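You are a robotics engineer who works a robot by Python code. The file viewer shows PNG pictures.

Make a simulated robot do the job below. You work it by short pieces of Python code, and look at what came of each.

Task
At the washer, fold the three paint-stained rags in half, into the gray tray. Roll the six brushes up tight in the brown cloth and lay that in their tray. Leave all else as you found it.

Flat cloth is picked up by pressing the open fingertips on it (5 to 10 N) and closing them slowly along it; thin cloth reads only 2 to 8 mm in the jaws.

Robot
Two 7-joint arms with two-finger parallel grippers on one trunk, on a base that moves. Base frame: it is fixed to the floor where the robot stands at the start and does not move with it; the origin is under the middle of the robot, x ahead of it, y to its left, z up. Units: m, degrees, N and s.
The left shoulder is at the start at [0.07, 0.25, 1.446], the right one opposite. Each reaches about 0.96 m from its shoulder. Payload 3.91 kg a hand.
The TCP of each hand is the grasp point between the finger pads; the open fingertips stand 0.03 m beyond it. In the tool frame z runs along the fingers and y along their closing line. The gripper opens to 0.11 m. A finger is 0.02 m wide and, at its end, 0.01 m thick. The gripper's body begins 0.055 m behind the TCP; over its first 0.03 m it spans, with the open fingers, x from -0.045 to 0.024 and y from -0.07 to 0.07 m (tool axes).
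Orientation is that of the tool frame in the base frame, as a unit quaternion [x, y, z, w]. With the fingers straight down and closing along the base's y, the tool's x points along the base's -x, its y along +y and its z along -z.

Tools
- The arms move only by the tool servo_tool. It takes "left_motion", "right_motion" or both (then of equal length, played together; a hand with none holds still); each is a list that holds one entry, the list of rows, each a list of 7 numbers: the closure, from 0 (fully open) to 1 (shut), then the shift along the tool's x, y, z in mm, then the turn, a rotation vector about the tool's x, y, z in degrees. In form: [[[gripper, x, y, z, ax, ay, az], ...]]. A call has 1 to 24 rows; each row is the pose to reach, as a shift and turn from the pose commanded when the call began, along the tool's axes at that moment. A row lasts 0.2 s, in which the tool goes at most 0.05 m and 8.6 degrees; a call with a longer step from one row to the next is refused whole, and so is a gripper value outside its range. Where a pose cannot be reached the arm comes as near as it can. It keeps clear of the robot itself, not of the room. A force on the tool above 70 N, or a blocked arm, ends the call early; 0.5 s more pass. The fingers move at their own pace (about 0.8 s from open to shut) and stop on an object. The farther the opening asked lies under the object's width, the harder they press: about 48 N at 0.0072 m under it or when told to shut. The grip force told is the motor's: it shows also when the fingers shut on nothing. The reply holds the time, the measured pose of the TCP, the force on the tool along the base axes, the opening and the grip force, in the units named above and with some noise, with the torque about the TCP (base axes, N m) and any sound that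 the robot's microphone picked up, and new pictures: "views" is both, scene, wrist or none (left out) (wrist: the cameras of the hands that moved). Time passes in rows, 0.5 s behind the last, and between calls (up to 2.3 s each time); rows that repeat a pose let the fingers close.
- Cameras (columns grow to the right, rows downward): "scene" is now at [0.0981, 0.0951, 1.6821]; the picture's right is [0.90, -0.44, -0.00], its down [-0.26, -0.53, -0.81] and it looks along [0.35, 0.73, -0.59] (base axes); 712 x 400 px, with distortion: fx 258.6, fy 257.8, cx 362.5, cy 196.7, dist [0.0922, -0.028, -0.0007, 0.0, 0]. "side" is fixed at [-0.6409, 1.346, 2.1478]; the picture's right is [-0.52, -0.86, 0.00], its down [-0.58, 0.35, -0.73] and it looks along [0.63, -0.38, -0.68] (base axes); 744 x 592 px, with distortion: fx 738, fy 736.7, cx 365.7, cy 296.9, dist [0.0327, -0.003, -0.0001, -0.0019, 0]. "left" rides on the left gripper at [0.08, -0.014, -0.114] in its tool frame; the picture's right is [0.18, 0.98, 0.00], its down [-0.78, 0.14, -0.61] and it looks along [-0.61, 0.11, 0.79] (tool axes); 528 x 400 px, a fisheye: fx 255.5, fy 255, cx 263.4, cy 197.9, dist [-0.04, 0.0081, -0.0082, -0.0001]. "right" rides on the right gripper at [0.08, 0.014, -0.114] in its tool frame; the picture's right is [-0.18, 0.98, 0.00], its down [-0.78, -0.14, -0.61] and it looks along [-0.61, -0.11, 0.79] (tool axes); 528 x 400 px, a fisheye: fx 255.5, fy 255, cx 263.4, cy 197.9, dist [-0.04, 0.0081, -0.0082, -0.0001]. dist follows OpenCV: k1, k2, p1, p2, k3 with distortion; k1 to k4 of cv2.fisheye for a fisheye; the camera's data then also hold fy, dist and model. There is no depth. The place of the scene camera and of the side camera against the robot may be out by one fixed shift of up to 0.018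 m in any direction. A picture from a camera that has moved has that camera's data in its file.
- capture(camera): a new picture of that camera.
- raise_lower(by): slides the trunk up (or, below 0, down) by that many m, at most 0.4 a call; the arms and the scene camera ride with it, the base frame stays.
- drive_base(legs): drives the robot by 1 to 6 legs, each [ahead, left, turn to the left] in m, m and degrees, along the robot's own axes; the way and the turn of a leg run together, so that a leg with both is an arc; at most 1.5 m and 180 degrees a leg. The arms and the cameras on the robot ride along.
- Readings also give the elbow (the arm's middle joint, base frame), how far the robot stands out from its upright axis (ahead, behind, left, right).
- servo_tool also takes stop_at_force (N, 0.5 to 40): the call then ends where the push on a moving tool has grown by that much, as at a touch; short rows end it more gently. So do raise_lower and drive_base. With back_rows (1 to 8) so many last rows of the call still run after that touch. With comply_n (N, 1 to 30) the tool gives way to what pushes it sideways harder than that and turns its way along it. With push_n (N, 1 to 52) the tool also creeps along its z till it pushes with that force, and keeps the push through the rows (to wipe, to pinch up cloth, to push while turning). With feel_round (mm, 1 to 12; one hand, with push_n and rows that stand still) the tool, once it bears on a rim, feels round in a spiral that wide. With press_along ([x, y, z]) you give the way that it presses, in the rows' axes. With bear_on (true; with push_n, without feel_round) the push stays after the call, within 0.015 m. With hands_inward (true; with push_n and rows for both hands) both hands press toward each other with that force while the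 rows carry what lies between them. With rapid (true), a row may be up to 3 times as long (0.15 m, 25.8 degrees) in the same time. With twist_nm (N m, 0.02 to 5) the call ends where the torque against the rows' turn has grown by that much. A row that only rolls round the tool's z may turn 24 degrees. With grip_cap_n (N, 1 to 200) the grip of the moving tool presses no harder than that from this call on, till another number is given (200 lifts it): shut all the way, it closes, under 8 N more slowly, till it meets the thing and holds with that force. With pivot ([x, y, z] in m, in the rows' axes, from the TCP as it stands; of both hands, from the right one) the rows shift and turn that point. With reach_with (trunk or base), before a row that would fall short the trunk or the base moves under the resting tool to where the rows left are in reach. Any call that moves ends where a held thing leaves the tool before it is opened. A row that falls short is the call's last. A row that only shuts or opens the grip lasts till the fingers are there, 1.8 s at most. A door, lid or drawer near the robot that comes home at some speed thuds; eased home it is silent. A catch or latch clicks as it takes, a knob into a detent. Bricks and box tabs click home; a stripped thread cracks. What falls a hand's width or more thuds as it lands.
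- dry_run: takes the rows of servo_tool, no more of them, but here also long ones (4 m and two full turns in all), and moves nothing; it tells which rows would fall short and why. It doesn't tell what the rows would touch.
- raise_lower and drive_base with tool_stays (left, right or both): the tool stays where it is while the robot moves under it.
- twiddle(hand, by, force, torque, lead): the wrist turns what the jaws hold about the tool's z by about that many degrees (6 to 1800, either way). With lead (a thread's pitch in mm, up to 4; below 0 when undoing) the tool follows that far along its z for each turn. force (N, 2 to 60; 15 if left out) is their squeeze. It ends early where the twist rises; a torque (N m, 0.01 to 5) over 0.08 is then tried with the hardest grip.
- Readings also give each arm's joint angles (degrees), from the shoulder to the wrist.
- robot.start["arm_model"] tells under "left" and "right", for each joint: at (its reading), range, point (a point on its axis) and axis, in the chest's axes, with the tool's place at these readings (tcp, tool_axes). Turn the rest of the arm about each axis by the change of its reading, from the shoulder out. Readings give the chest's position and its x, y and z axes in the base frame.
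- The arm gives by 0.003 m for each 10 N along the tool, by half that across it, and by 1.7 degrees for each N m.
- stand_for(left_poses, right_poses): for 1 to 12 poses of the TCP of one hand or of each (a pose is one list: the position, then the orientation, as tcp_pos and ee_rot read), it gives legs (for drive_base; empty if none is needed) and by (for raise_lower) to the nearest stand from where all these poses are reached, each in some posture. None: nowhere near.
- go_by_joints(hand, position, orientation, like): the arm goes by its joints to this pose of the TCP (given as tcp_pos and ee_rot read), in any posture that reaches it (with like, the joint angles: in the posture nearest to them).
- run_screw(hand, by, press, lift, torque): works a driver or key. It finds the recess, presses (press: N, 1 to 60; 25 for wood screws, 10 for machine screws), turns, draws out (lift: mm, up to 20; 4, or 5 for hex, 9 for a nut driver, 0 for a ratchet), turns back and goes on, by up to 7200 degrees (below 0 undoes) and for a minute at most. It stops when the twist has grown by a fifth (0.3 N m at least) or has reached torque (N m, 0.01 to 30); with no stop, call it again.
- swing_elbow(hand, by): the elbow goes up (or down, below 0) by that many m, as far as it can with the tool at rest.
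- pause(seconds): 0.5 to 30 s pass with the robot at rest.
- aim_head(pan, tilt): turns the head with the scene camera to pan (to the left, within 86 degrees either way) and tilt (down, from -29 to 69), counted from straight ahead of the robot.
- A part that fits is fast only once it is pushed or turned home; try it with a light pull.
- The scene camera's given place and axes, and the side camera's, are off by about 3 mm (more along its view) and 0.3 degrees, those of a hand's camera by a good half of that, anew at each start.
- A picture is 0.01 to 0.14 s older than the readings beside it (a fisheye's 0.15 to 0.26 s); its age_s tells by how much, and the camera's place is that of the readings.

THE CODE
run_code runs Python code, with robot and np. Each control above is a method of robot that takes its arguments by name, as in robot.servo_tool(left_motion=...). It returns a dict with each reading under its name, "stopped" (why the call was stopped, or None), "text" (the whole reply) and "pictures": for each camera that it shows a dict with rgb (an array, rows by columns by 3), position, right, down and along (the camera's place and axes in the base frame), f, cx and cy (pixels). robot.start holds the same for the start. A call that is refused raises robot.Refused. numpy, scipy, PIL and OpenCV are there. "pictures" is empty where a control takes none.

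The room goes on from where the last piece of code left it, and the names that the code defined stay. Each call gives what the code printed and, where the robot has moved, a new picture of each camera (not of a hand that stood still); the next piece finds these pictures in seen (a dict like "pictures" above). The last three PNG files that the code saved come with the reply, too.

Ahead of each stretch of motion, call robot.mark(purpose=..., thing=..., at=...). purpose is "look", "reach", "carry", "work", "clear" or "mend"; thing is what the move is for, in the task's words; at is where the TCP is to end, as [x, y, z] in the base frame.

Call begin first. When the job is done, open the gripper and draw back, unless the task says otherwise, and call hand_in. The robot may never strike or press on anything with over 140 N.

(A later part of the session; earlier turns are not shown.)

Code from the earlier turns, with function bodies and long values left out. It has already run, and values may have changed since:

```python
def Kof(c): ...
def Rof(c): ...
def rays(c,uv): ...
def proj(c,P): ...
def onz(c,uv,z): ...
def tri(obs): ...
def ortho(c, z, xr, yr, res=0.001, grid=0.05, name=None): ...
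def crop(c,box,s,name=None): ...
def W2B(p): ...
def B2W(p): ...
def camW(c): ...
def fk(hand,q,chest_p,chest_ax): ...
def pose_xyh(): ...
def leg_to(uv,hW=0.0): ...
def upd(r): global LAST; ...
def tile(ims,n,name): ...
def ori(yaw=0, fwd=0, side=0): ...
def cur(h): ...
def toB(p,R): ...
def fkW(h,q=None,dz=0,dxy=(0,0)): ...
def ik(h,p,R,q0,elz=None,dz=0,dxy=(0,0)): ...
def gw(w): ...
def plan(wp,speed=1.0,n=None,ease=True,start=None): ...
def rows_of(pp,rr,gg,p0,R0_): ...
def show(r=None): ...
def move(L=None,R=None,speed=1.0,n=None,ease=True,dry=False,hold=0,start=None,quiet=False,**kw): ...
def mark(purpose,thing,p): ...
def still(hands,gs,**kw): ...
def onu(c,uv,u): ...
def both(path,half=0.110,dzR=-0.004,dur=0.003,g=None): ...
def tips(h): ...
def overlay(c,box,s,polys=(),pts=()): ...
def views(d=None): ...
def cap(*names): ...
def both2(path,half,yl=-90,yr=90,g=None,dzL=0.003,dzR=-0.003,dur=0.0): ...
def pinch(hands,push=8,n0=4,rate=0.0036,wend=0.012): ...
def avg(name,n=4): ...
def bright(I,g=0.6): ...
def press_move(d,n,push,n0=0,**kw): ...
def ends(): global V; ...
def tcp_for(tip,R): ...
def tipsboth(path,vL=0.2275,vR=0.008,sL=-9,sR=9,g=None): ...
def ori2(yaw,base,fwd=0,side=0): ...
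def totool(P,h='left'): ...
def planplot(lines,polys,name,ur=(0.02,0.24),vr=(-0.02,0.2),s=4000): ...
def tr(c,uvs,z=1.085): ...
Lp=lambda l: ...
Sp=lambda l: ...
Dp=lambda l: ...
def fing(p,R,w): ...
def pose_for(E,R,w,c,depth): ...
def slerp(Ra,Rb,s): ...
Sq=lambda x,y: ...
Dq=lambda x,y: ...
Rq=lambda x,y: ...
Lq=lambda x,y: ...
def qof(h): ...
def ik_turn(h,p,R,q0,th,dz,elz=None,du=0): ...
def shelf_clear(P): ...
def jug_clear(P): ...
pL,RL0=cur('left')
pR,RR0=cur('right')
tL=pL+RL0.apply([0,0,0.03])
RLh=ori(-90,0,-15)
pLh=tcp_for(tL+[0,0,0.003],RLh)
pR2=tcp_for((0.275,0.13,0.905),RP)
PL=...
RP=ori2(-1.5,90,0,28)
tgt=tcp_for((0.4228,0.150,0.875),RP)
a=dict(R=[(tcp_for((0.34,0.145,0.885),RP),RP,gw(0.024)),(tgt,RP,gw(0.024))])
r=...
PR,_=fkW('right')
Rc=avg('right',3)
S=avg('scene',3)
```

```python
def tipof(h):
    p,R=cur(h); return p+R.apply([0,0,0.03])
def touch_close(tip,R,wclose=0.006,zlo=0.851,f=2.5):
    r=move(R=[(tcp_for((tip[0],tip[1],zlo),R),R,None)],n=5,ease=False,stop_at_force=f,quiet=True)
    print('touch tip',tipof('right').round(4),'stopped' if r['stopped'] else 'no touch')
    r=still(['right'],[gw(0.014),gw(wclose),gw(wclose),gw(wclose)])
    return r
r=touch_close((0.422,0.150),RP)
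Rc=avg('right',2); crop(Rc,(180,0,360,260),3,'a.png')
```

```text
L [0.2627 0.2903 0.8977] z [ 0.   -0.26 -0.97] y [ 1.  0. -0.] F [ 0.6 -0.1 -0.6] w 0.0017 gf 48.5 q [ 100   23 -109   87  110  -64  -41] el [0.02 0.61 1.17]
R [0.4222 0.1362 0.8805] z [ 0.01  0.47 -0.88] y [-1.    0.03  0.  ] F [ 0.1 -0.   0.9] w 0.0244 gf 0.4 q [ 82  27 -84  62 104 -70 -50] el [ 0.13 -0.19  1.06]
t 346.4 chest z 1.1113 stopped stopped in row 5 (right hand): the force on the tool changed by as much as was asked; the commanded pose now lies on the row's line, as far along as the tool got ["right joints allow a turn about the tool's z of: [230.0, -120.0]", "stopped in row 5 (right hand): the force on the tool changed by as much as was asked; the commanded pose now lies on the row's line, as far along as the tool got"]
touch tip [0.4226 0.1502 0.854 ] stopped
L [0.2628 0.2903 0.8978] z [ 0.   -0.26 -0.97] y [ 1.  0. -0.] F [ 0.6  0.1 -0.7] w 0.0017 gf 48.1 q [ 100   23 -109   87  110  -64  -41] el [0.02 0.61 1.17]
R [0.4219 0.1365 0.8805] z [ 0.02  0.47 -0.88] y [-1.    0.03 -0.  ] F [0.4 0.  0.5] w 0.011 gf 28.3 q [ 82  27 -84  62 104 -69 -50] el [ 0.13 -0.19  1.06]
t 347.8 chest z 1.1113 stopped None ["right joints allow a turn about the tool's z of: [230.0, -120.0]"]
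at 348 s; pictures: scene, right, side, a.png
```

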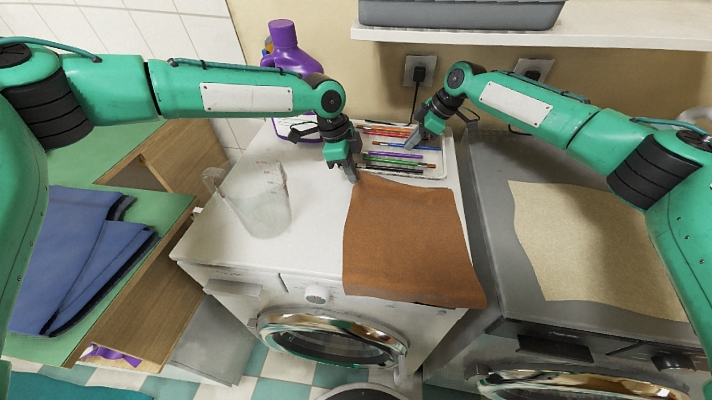

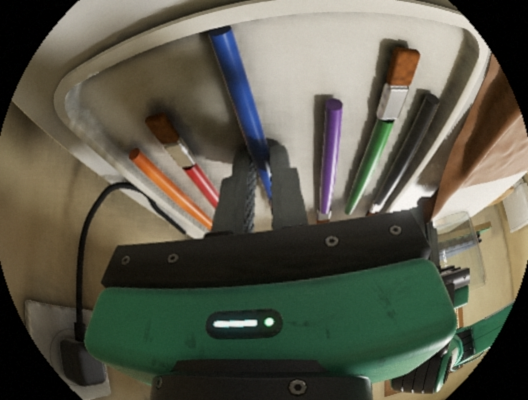

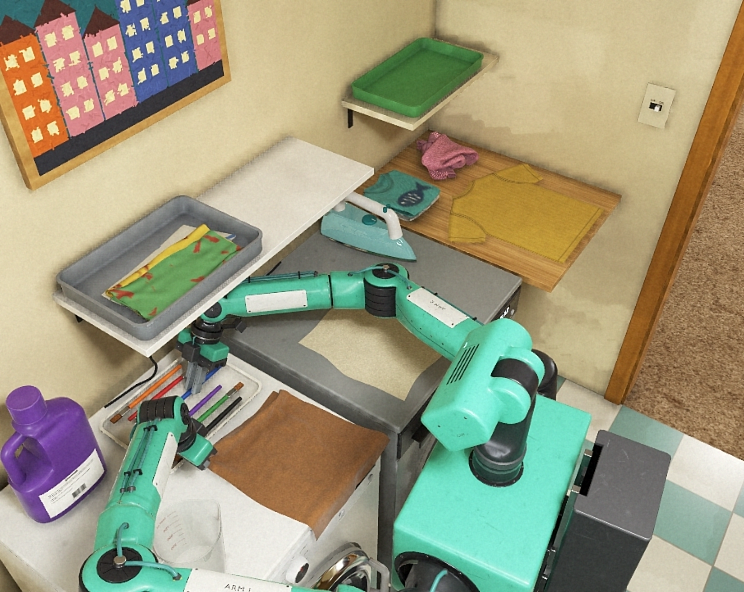

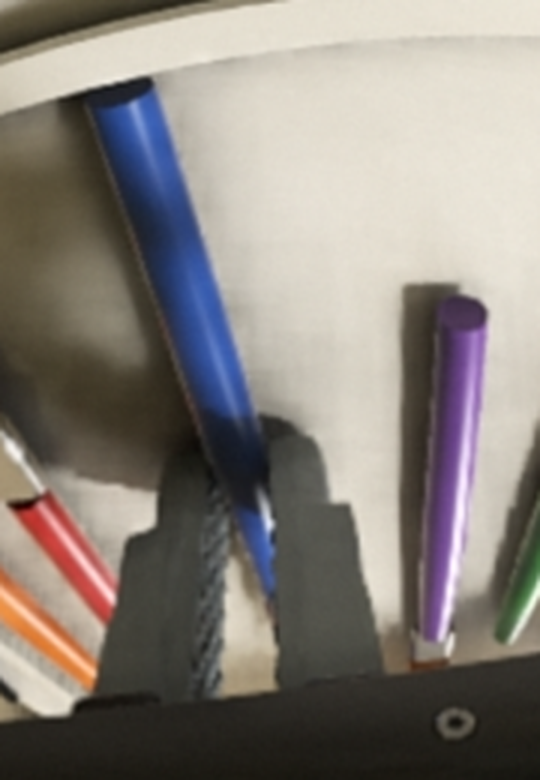

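```python
def carry_to(u,v,z,fw=0,al=4,vmid=None,release=True,wopen=0.019):
    t=tipof('right'); R0_=cur('right')[1]; R1=ori2(al,90,fw,28)
    vm=v if vmid is None else vmid
    W=[((t[0]-0.002,t[1]+0.002,0.872),R0_)]
    if t[0]>0.40: W+=[((t[0]-0.045,t[1]+(vm-t[1])*0.45,0.884),R0_),((0.32,vm,0.892),slerp(R0_,R1,0.4))]
    else: W+=[((t[0]-0.006,t[1]+(vm-t[1])*0.25,0.886),R0_),((min(t[0]-0.02,0.32),vm,0.894),slerp(R0_,R1,0.3))]
    W+=[((0.25,v,0.902),slerp(R0_,R1,0.8)),((u+0.008,v,max(z+0.018,0.885)),R1),((u,v,z),R1)]
    a=dict(R=[(tcp_for(p,R),R,None) for p,R in W])
    r=move(dry=True,**a)
    if 'every row' not in r['text']: return r
    r=move(speed=0.8,**a)
    if release and not r['stopped']:
        r=still(['right'],[gw(0.014),gw(wopen),gw(wopen)])
    return r
mark('carry','blue brush',tcp_for((0.182,0.150,0.857),RP))
r=carry_to(0.182,0.150,0.857,release=False)
Rc=avg('right',2); S=avg('scene',3)
ortho(Rc,0.856,(0.08,0.32),(0.0,0.30),0.0004,0.02,'c.png'); crop(S,(320,120,500,320),4,'a.png')
```

```text
8 rows: every row is in reach
L [0.2627 0.29   0.8978] z [ 0.   -0.26 -0.97] y [ 1.  0. -0.] F [ 0.5 -0.2 -0.9] w 0.0017 gf 48.1 q [ 100   23 -109   87  110  -64  -41] el [0.02 0.61 1.17]
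R [0.1822 0.1349 0.8843] z [-0.03  0.47 -0.88] y [-1.   -0.07 -0.  ] F [ 0.4  0.1 -0.1] w 0.011 gf 27.9 q [ 81  46 -88 113  92 -62 -22] el [ 0.07 -0.31  1.07]
t 350.2 chest z 1.1117 stopped None ["right joints allow a turn about the tool's z of: [190.0, -150.0]"]
at 350 s; pictures: scene, right, side, c.png, a.png
```

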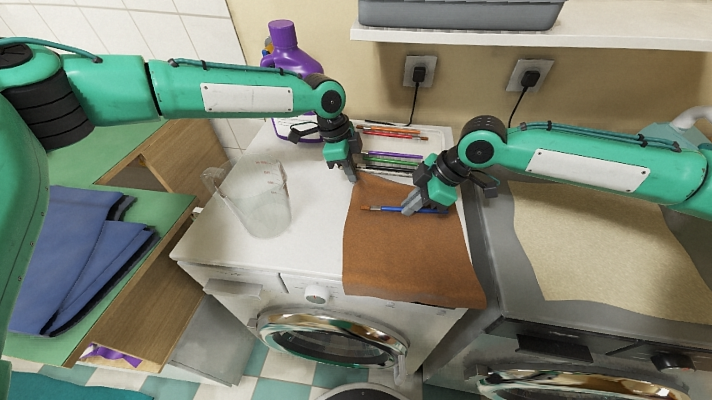

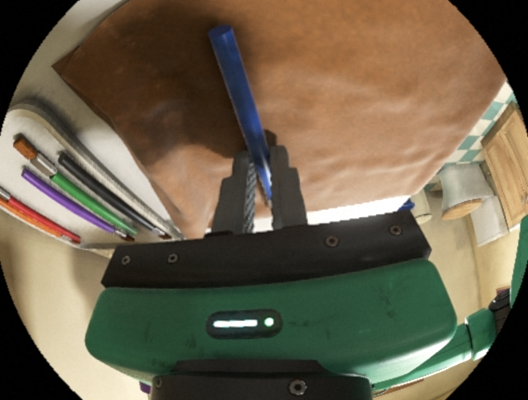

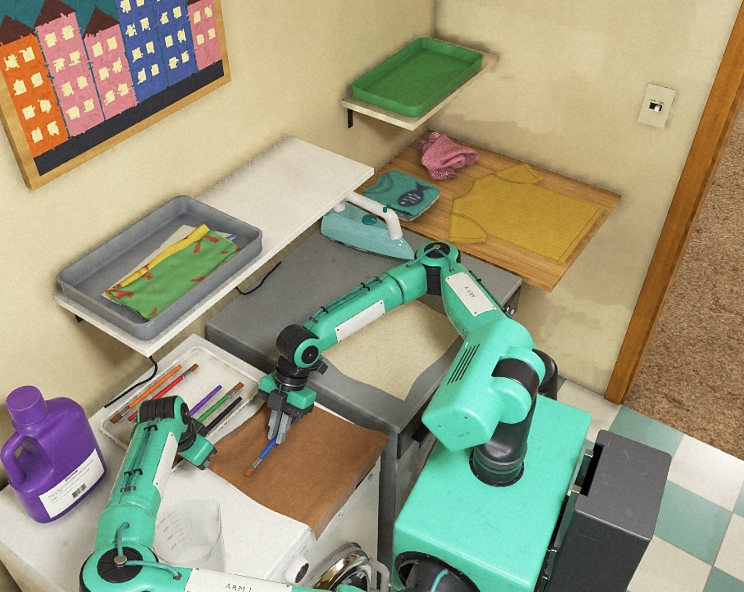

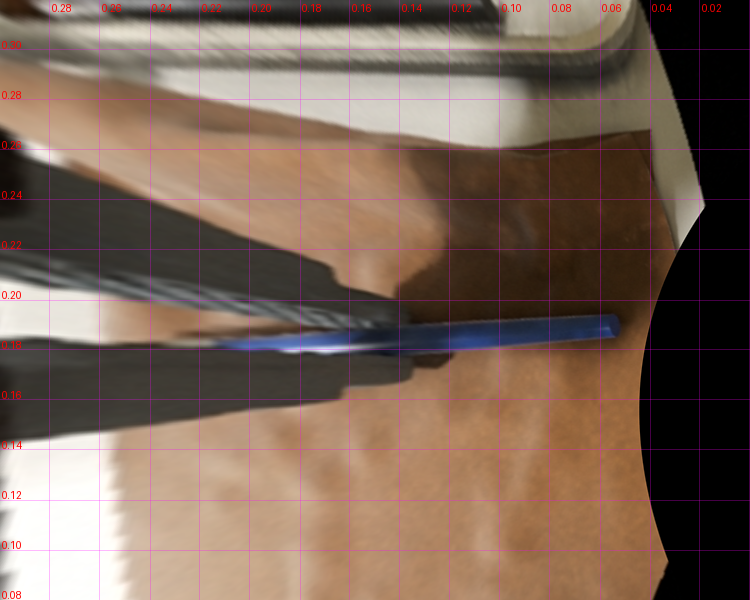

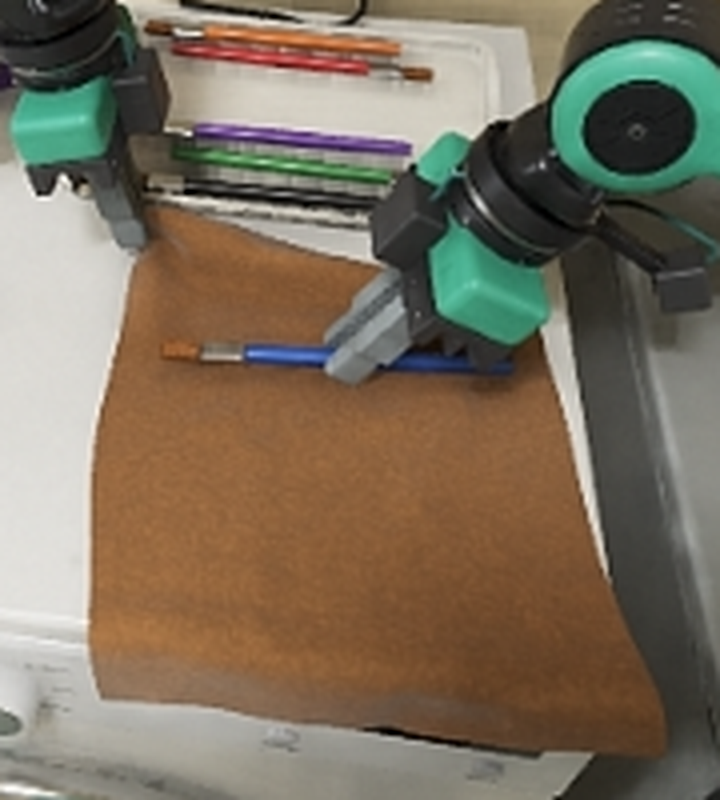

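```python
def go_above(u,v,al,fw,w,z=0.872,zup=0.886):
    t=tipof('right'); R0_=cur('right')[1]; R1=ori2(al,90,fw,28)
    zz=max(zup,t[2]+0.022)
    W=[((t[0],t[1]-0.004,zz-0.006),R0_,None),((0.25,t[1]+(v-t[1])*0.3,max(zz,0.892)),slerp(R0_,R1,0.3),gw(w))]
    if u>0.37: W+=[((0.335,t[1]+(v-t[1])*0.7,0.888),slerp(R0_,R1,0.7),gw(w))]
    W+=[((u-0.008,v,z+0.009),R1,gw(w)),((u,v,z),R1,gw(w))]
    a=dict(R=[(tcp_for(p,R),R,g) for p,R,g in W])
    r=move(dry=True,**a)
    if 'every row' in r['text']: r=move(speed=0.8,**a)
    PR,_=fkW('right'); print('shelf',shelf_clear(PR))
    return R1
def fing_ortho(z=0.8555,ur=(0.28,0.54),vr=(0.02,0.32),name='c.png'):
    global Rc
    Rc=avg('right',3); ortho(Rc,z,ur,vr,0.0004,0.02,name)
r=still(['right'],[gw(0.014),gw(0.019),gw(0.019)])
mark('reach','red brush',tcp_for((0.47,0.187,0.855),RP))
RP=go_above(0.469,0.187,-1.8,4,0.024)
fing_ortho(); S=avg('scene',2); crop(S,(320,10,560,260),3.5,'a.png')
```

```text
L [0.2628 0.2901 0.8978] z [ 0.   -0.26 -0.97] y [ 1.  0. -0.] F [ 0.6 -0.1 -0.7] w 0.0017 gf 48.1 q [ 100   23 -109   87  110  -64  -41] el [0.02 0.61 1.17]
R [0.182  0.1354 0.8842] z [-0.03  0.47 -0.88] y [-1.   -0.07  0.  ] F [ 0.3 -0.3 -0.1] w 0.0188 gf 0.2 q [ 81  46 -88 113  92 -62 -22] el [ 0.07 -0.31  1.07]
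t 351.1 chest z 1.1117 stopped None ["right joints allow a turn about the tool's z of: [190.0, -150.0]"]
10 rows: every row is in reach
L [0.2628 0.2904 0.8978] z [-0.   -0.26 -0.97] y [ 1. -0.  0.] F [ 0.7 -0.2 -0.9] w 0.0017 gf 48.3 q [ 100   23 -109   87  110  -64  -41] el [0.02 0.61 1.17]
R [0.4674 0.1736 0.8972] z [ 0.07  0.47 -0.88] y [-1.    0.03 -0.07] F [ 0.4  0.  -0.2] w 0.0249 gf 0.1 q [ 84  18 -83  47 103 -70 -56] el [ 0.14 -0.12  1.07]
t 353.7 chest z 1.1112 stopped None ["right joints allow a turn about the tool's z of: [230.0, -110.0]"]
shelf 0.086
at 354 s; pictures: scene, right, side, c.png, a.png
```

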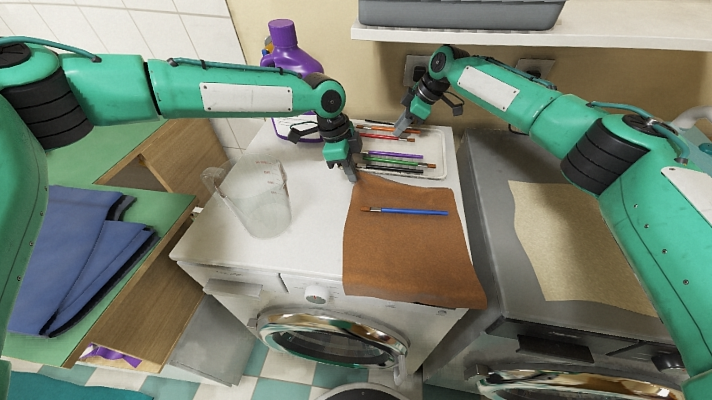

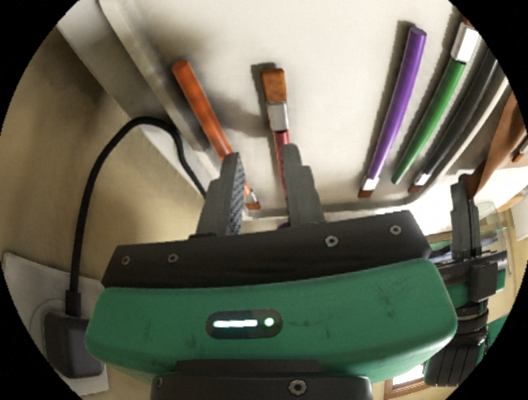

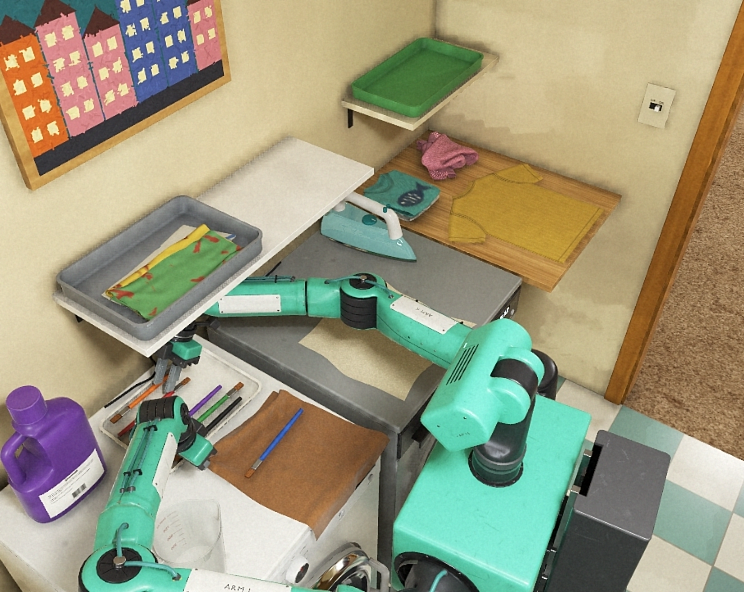

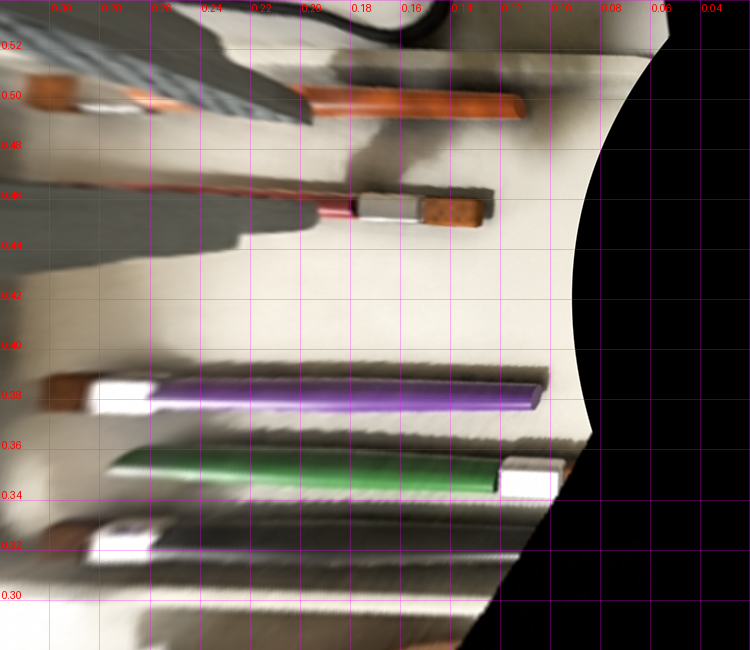

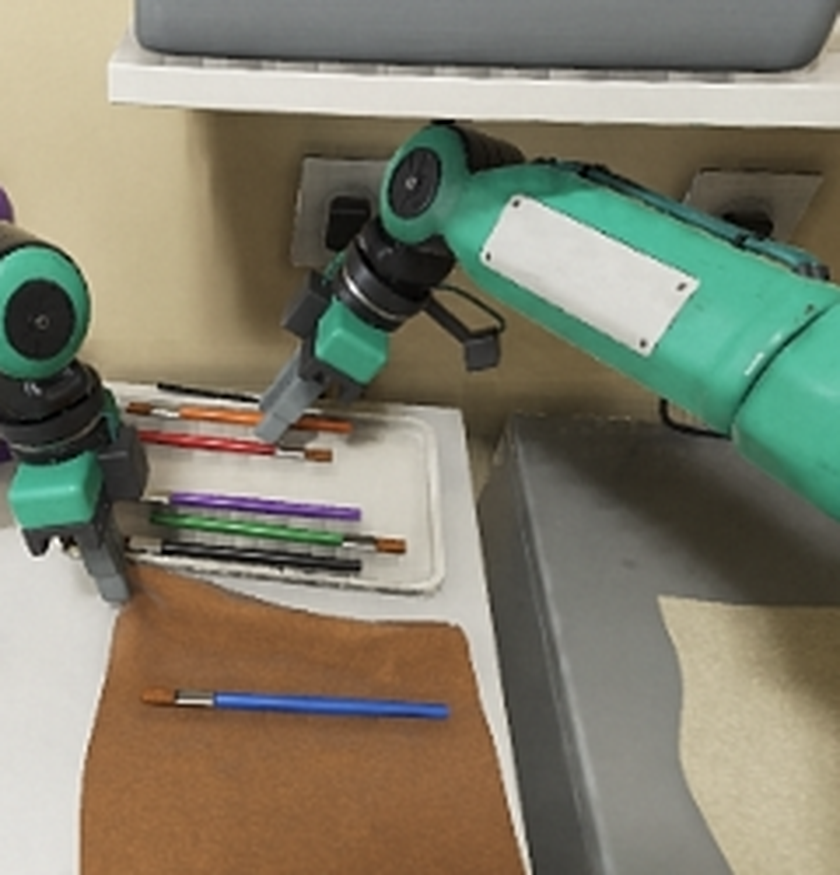

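```python
S=avg('scene',5); D=avg('side',4); Lc=avg('left',3)
ortho(S,0.8575,(0.28,0.54),(0.02,0.36),0.0005,0.02,'a.png')
ortho(Lc,0.8625,(0.28,0.54),(0.18,0.38),0.0004,0.02,'b.png')
crop(Rc,(200,40,340,240),5,'c.png')
```

```text
at 354 s; pictures: a.png, b.png, c.png
```

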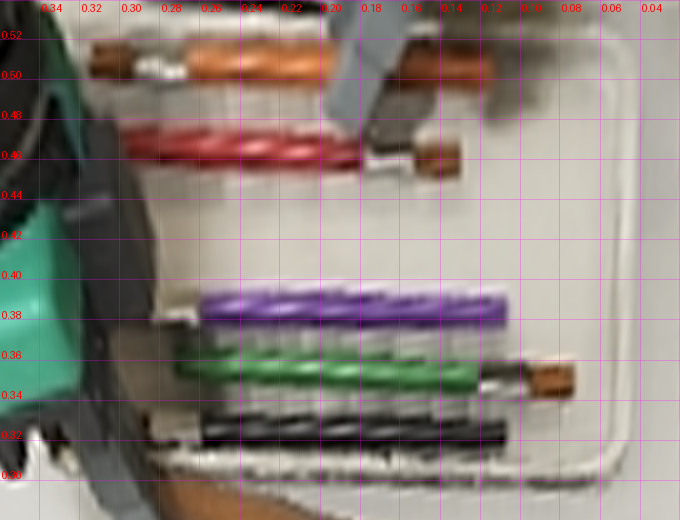

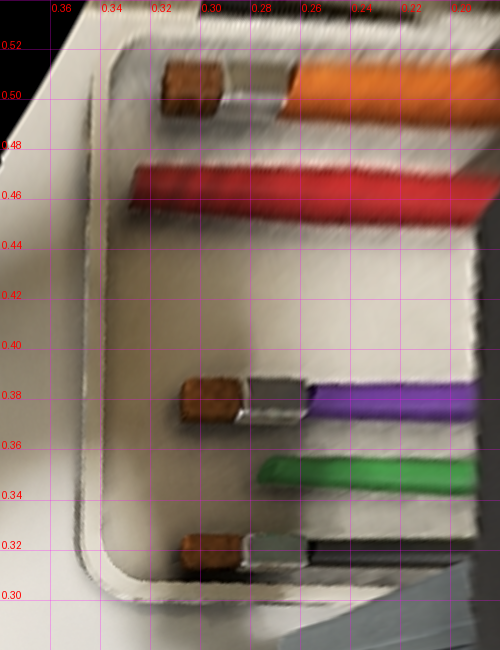

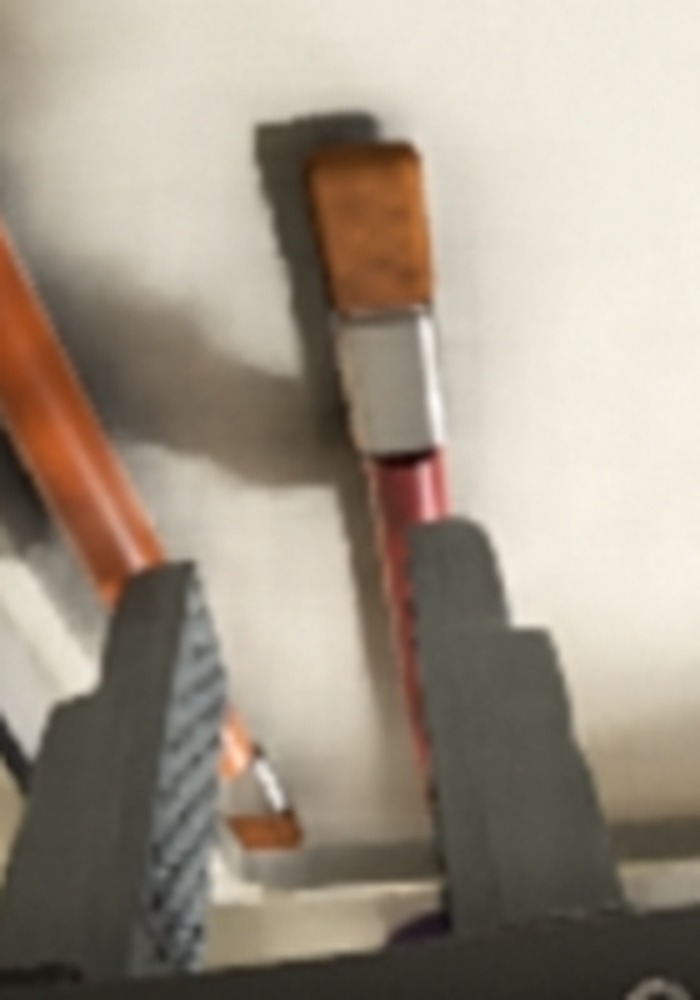

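```python
RP=ori2(-2,90,2,28)
mark('reach','red brush',tcp_for((0.4592,0.222,0.854),RP))
r=move(R=[(tcp_for((0.4592,0.222,0.868),RP),RP,gw(0.024))],n=3,quiet=True)
r=touch_close((0.4592,0.222),RP)
Rc=avg('right',2); crop(Rc,(160,0,380,260),3,'a.png')
```

```text
L [0.2627 0.2905 0.8977] z [ 0.   -0.26 -0.97] y [ 1.  0. -0.] F [ 0.6 -0.1 -0.6] w 0.0017 gf 47.7 q [ 100   23 -109   87  110  -64  -41] el [0.02 0.61 1.17]
R [0.458  0.2081 0.881 ] z [ 0.05  0.47 -0.88] y [-1.    0.03 -0.04] F [ 0.1 -0.   0.8] w 0.0249 gf 0.4 q [ 82  14 -82  45 102 -70 -54] el [ 0.14 -0.1   1.06]
t 356.6 chest z 1.1112 stopped stopped in row 5 (right hand): the force on the tool changed by as much as was asked; the commanded pose now lies on the row's line, as far along as the tool got ["right joints allow a turn about the tool's z of: [230.0, -110.0]", "stopped in row 5 (right hand): the force on the tool changed by as much as was asked; the commanded pose now lies on the row's line, as far along as the tool got"]
touch tip [0.4594 0.2221 0.8545] stopped
L [0.2628 0.2906 0.8978] z [ 0.   -0.26 -0.97] y [ 1.  0. -0.] F [ 0.6 -0.1 -0.6] w 0.0017 gf 48.4 q [ 100   23 -109   87  110  -64  -41] el [0.02 0.61 1.17]
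R [0.4579 0.2073 0.8808] z [ 0.05  0.47 -0.88] y [-1.    0.04 -0.03] F [0.2 0.2 0.7] w 0.011 gf 28.3 q [ 82  14 -82  45 101 -70 -54] el [ 0.14 -0.1   1.06]
t 358.6 chest z 1.1112 stopped None ["right joints allow a turn about the tool's z of: [230.0, -110.0]"]
at 359 s; pictures: scene, right, side, a.png
```

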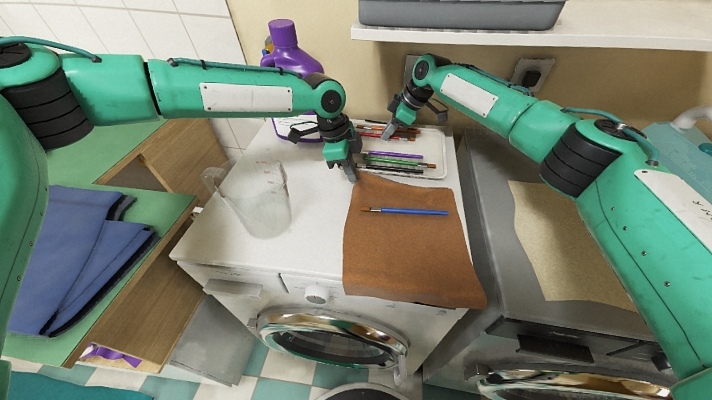

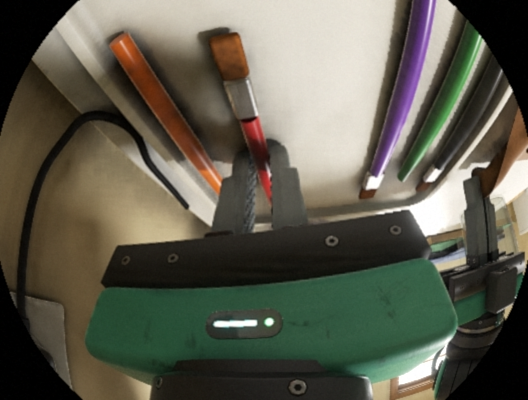

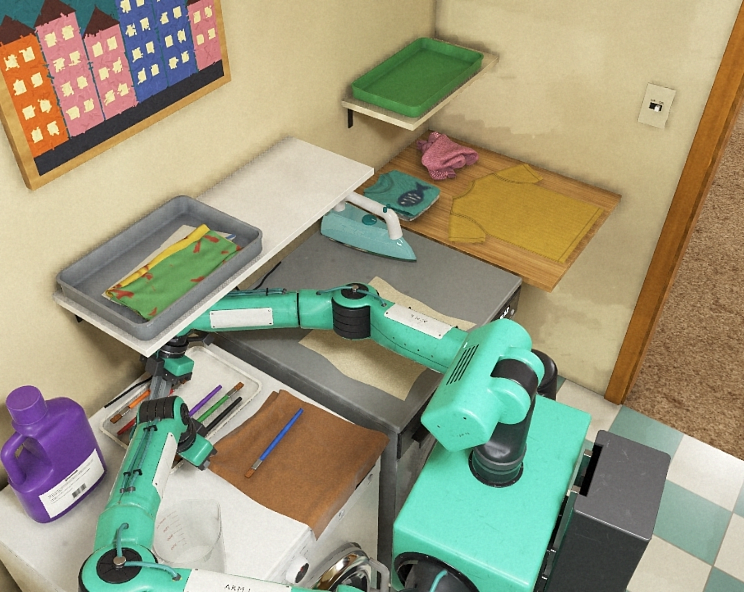

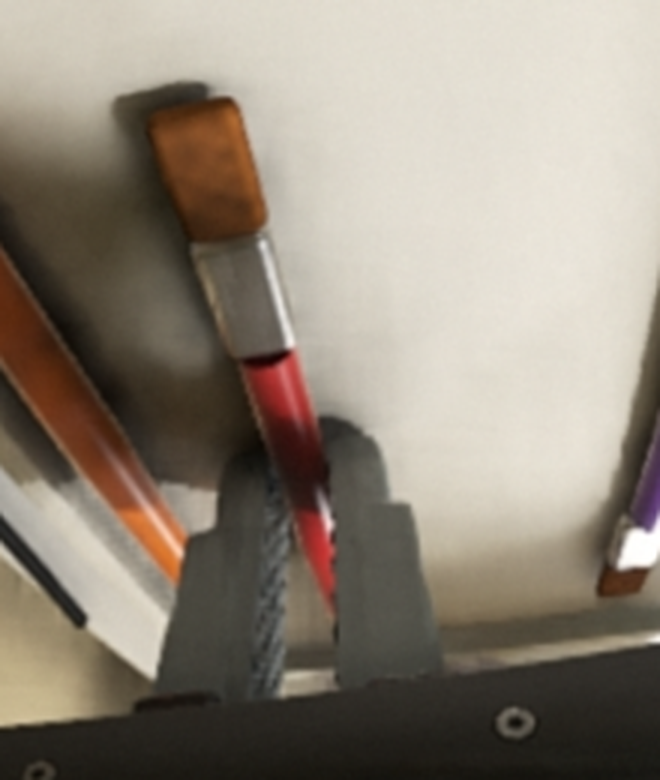

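```python
mark('carry','red brush',tcp_for((0.168,0.149,0.866),RP))
r=carry_to(0.1682,0.149,0.866,fw=6,wopen=0.018)
Rc=avg('right',2); crop(Rc,(140,0,400,260),3,'b.png')
if not r['stopped']:
    mark('reach','purple brush',tcp_for((0.385,0.195,0.854),RP))
    RP=go_above(0.3845,0.195,0,0,0.024)
fing_ortho(); S=avg('scene',3); crop(S,(330,110,490,260),5.5,'a.png')
```

```text
10 rows: every row is in reach
L [0.2628 0.2901 0.8978] z [ 0.   -0.26 -0.97] y [ 1.  0. -0.] F [ 0.6 -0.1 -0.4] w 0.0017 gf 47.6 q [ 100   23 -108   87  110  -64  -41] el [0.02 0.61 1.17]
R [0.1671 0.1336 0.8912] z [ 0.06  0.48 -0.88] y [-0.99 -0.07 -0.1 ] F [0.4 0.2 0.1] w 0.011 gf 28.4 q [ 81  48 -87 119  85 -61 -17] el [ 0.06 -0.32  1.07]
t 362.1 chest z 1.1111 stopped None ["right joints allow a turn about the tool's z of: [190.0, -150.0]"]
L [0.2628 0.2901 0.8978] z [ 0.   -0.26 -0.97] y [ 1.  0. -0.] F [ 0.5  0.1 -0.5] w 0.0017 gf 48.0 q [ 100   23 -108   87  110  -64  -41] el [0.02 0.61 1.17]
R [0.1671 0.134  0.8914] z [ 0.06  0.48 -0.88] y [-0.99 -0.07 -0.1 ] F [0.4 0.2 0.2] w 0.018 gf 0.1 q [ 81  48 -87 119  85 -61 -18] el [ 0.06 -0.32  1.07]
t 363.1 chest z 1.1111 stopped None ["right joints allow a turn about the tool's z of: [190.0, -150.0]"]
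8 rows: every row is in reach
L [0.2627 0.2904 0.8979] z [ 0.   -0.26 -0.97] y [ 1.  0. -0.] F [ 0.6 -0.2 -0.5] w 0.0017 gf 48.3 q [ 100   23 -108   87  110  -64  -41] el [0.02 0.61 1.17]
R [0.384  0.1808 0.8991] z [ 0.01  0.47 -0.88] y [-1.   -0.   -0.01] F [ 0.3 -0.1 -0.2] w 0.0238 gf 0.0 q [ 82  27 -83  70 100 -70 -42] el [ 0.13 -0.18  1.07]
t 365.5 chest z 1.111 stopped None ["right joints allow a turn about the tool's z of: [220.0, -130.0]"]
shelf 0.083
at 365 s; pictures: scene, right, side, b.png, c.png, a.png
```

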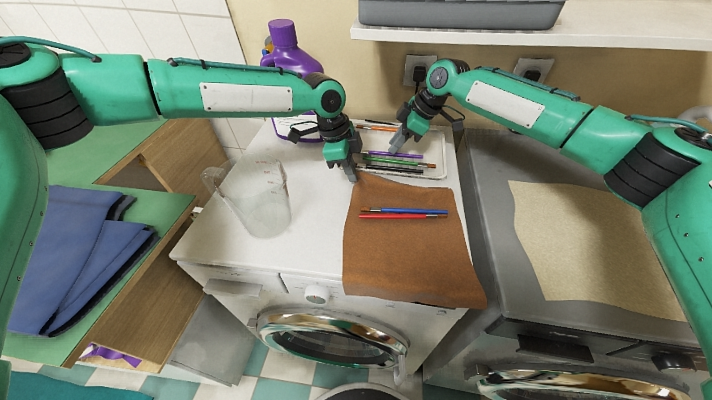

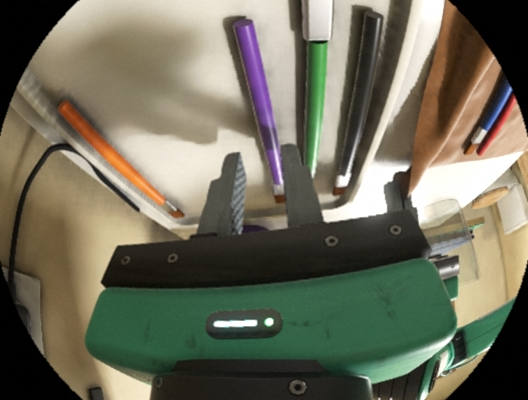

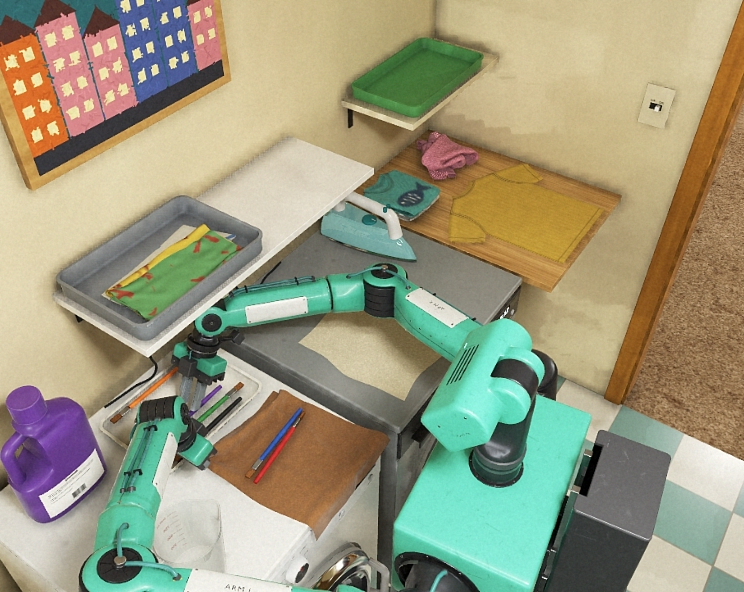

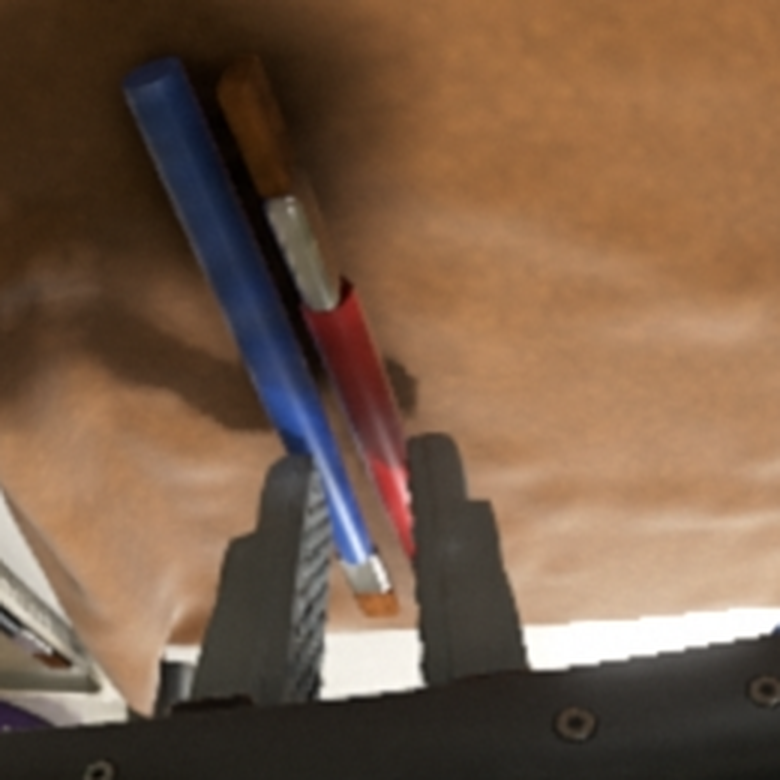

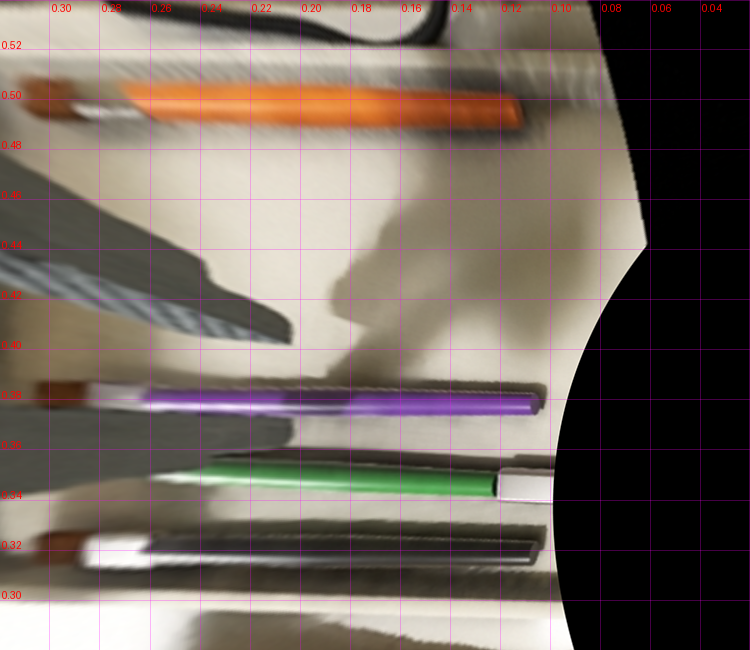

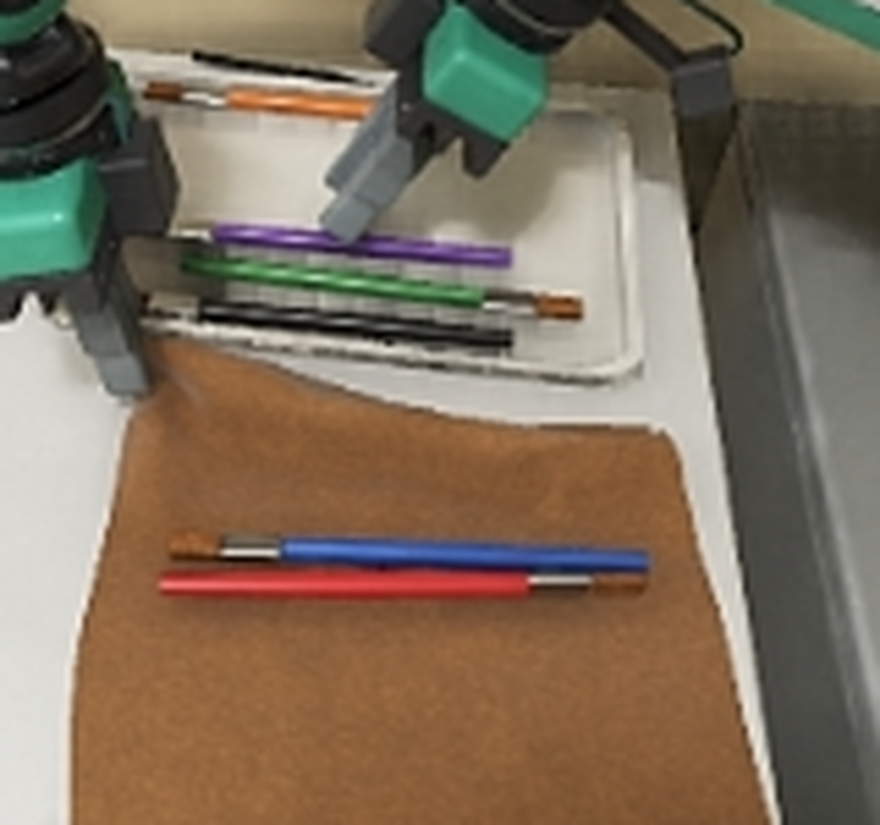

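```python
r=touch_close((0.3812,0.195),RP)
S=avg('scene',5); D=avg('side',4)
a=ortho(S,0.8595,(0.10,0.26),(0.02,0.30),0.0003,0.02); b=ortho(D,0.8595,(0.10,0.26),(0.02,0.30),0.0003,0.02)
tile([a,b],1,'a.png')
```

```text
L [0.2628 0.2904 0.8976] z [-0.   -0.26 -0.97] y [ 1.  0. -0.] F [ 0.8 -0.  -0.5] w 0.0017 gf 48.3 q [ 100   23 -108   87  110  -64  -41] el [0.02 0.61 1.17]
R [0.3818 0.1817 0.8809] z [-0.    0.47 -0.88] y [-1. -0.  0.] F [0.3 0.1 0.8] w 0.0238 gf 0.1 q [ 81  26 -82  70 100 -69 -43] el [ 0.13 -0.18  1.05]
t 367.2 chest z 1.1109 stopped stopped in row 5 (right hand): the force on the tool changed by as much as was asked; the commanded pose now lies on the row's line, as far along as the tool got ["right joints allow a turn about the tool's z of: [220.0, -120.0]", "stopped in row 5 (right hand): the force on the tool changed by as much as was asked; the commanded pose now lies on the row's line, as far along as the tool got"]
touch tip [0.3817 0.1958 0.8545] stopped
L [0.2628 0.2904 0.8978] z [ 0.   -0.26 -0.97] y [ 1.  0. -0.] F [ 0.6 -0.1 -0.5] w 0.0017 gf 48.4 q [ 100   23 -108   87  110  -64  -41] el [0.02 0.61 1.17]
R [0.3819 0.1813 0.8809] z [-0.01  0.47 -0.88] y [-1.   -0.    0.01] F [0.5 0.2 0.5] w 0.011 gf 28.3 q [ 81  26 -82  69 100 -69 -43] el [ 0.13 -0.18  1.05]
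t 368.6 chest z 1.111 stopped None ["right joints allow a turn about the tool's z of: [220.0, -120.0]"]
at 369 s; pictures: scene, right, side, a.png
```

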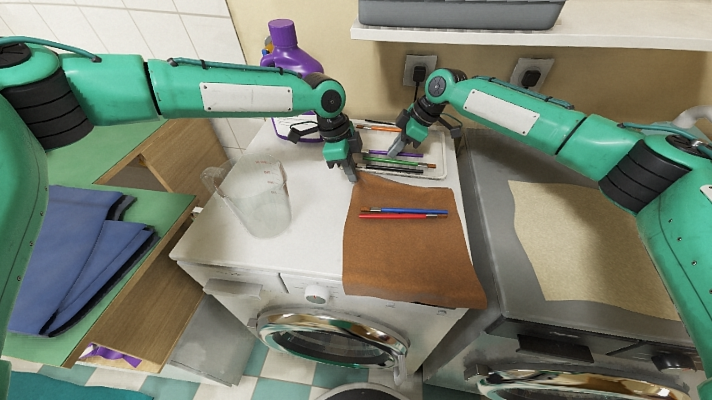

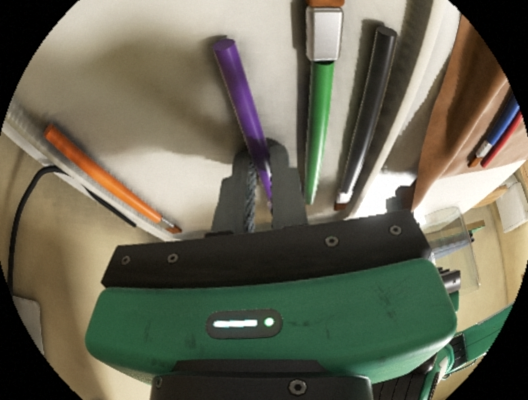

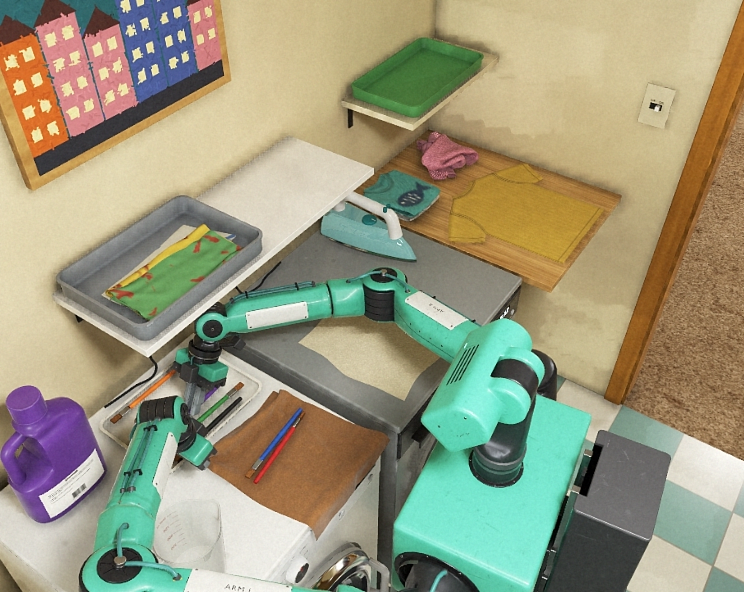

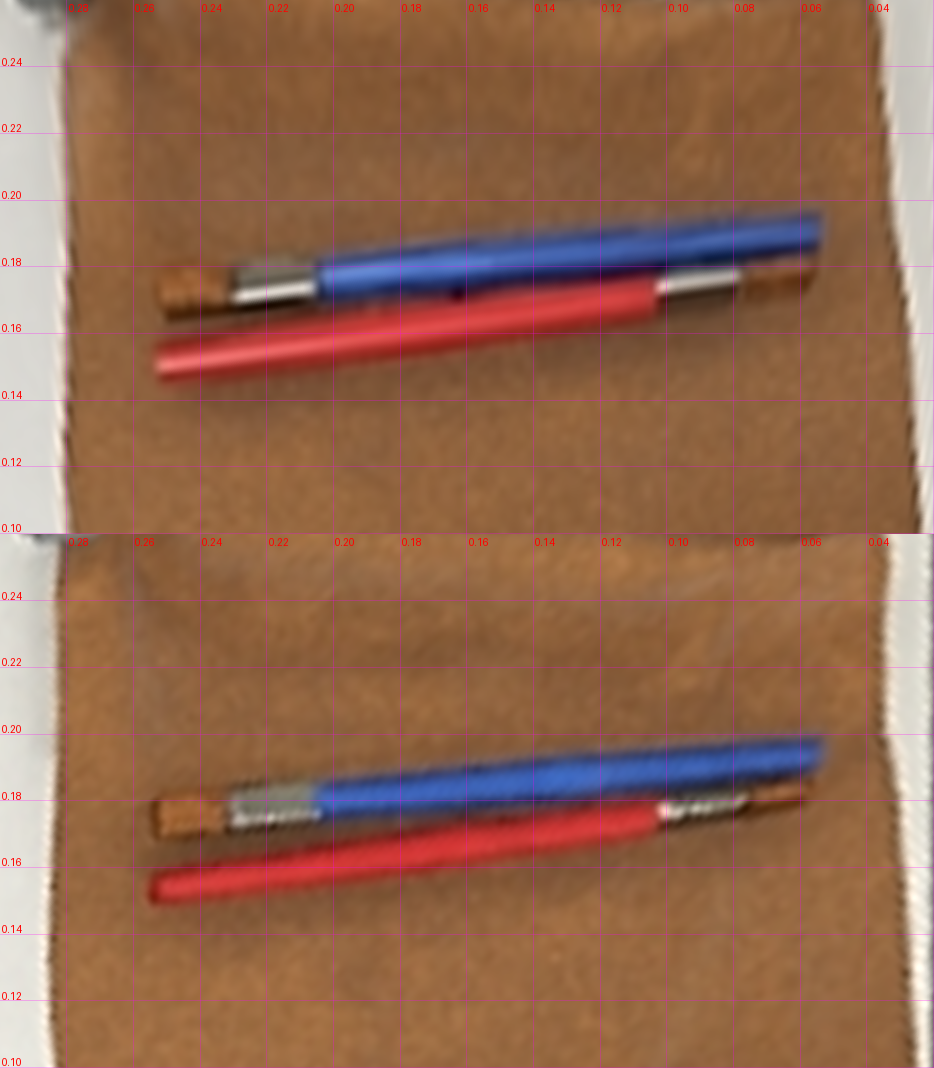

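```python
mark('carry','purple brush',tcp_for((0.1535,0.1425,0.866),RP))
r=carry_to(0.1535,0.1425,0.866,fw=2,al=6.5,vmid=0.14,wopen=0.018)
if not r['stopped']:
    mark('reach','green brush',tcp_for((0.353,0.17,0.854),RP))
    RP=go_above(0.353,0.170,-1.8,0,0.022,z=0.873)
fing_ortho(); S=avg('scene',4); D=avg('side',4)
a=ortho(S,0.8595,(0.10,0.26),(0.02,0.30),0.0003,0.02); b=ortho(D,0.8595,(0.10,0.26),(0.02,0.30),0.0003,0.02)
tile([a,b],1,'a.png')
```

```text
9 rows: every row is in reach
L [0.2628 0.29   0.8978] z [ 0.   -0.26 -0.97] y [ 1.  0. -0.] F [ 0.5 -0.2 -0.3] w 0.0017 gf 48.6 q [ 100   23 -108   87  110  -64  -41] el [0.02 0.61 1.17]
R [0.153  0.1285 0.8914] z [-0.02  0.47 -0.88] y [-0.99 -0.11 -0.04] F [ 0.1 -0.1 -0.2] w 0.011 gf 28.7 q [ 79  49 -85 119  89 -64 -20] el [ 0.06 -0.32  1.06]
t 371.1 chest z 1.1105 stopped None ["right joints allow a turn about the tool's z of: [190.0, -150.0]"]
L [0.2628 0.2901 0.8978] z [ 0.   -0.26 -0.97] y [ 1.  0. -0.] F [ 0.4 -0.3 -0.3] w 0.0017 gf 47.8 q [ 100   23 -108   87  110  -64  -41] el [0.02 0.61 1.17]
R [0.1533 0.1283 0.8915] z [-0.02  0.47 -0.88] y [-0.99 -0.11 -0.04] F [ 0.3  0.1 -0.1] w 0.0183 gf 0.1 q [ 79  49 -85 119  89 -64 -20] el [ 0.06 -0.32  1.06]
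t 372.0 chest z 1.1105 stopped None ["right joints allow a turn about the tool's z of: [190.0, -150.0]"]
8 rows: every row is in reach
L [0.2629 0.2901 0.8977] z [ 0.   -0.26 -0.97] y [ 1.  0. -0.] F [ 0.7  0.  -0.4] w 0.0017 gf 48.4 q [ 100   23 -108   87  110  -64  -41] el [0.02 0.61 1.17]
R [0.3534 0.156  0.8997] z [ 0.01  0.47 -0.88] y [-1.    0.03 -0.  ] F [ 0.4  0.1 -0.1] w 0.0215 gf 0.0 q [ 81  33 -82  80  98 -69 -37] el [ 0.11 -0.22  1.06]
t 374.0 chest z 1.1103 stopped None ["right joints allow a turn about the tool's z of: [210.0, -130.0]"]
shelf 0.083
at 374 s; pictures: scene, right, side, c.png, a.png
```

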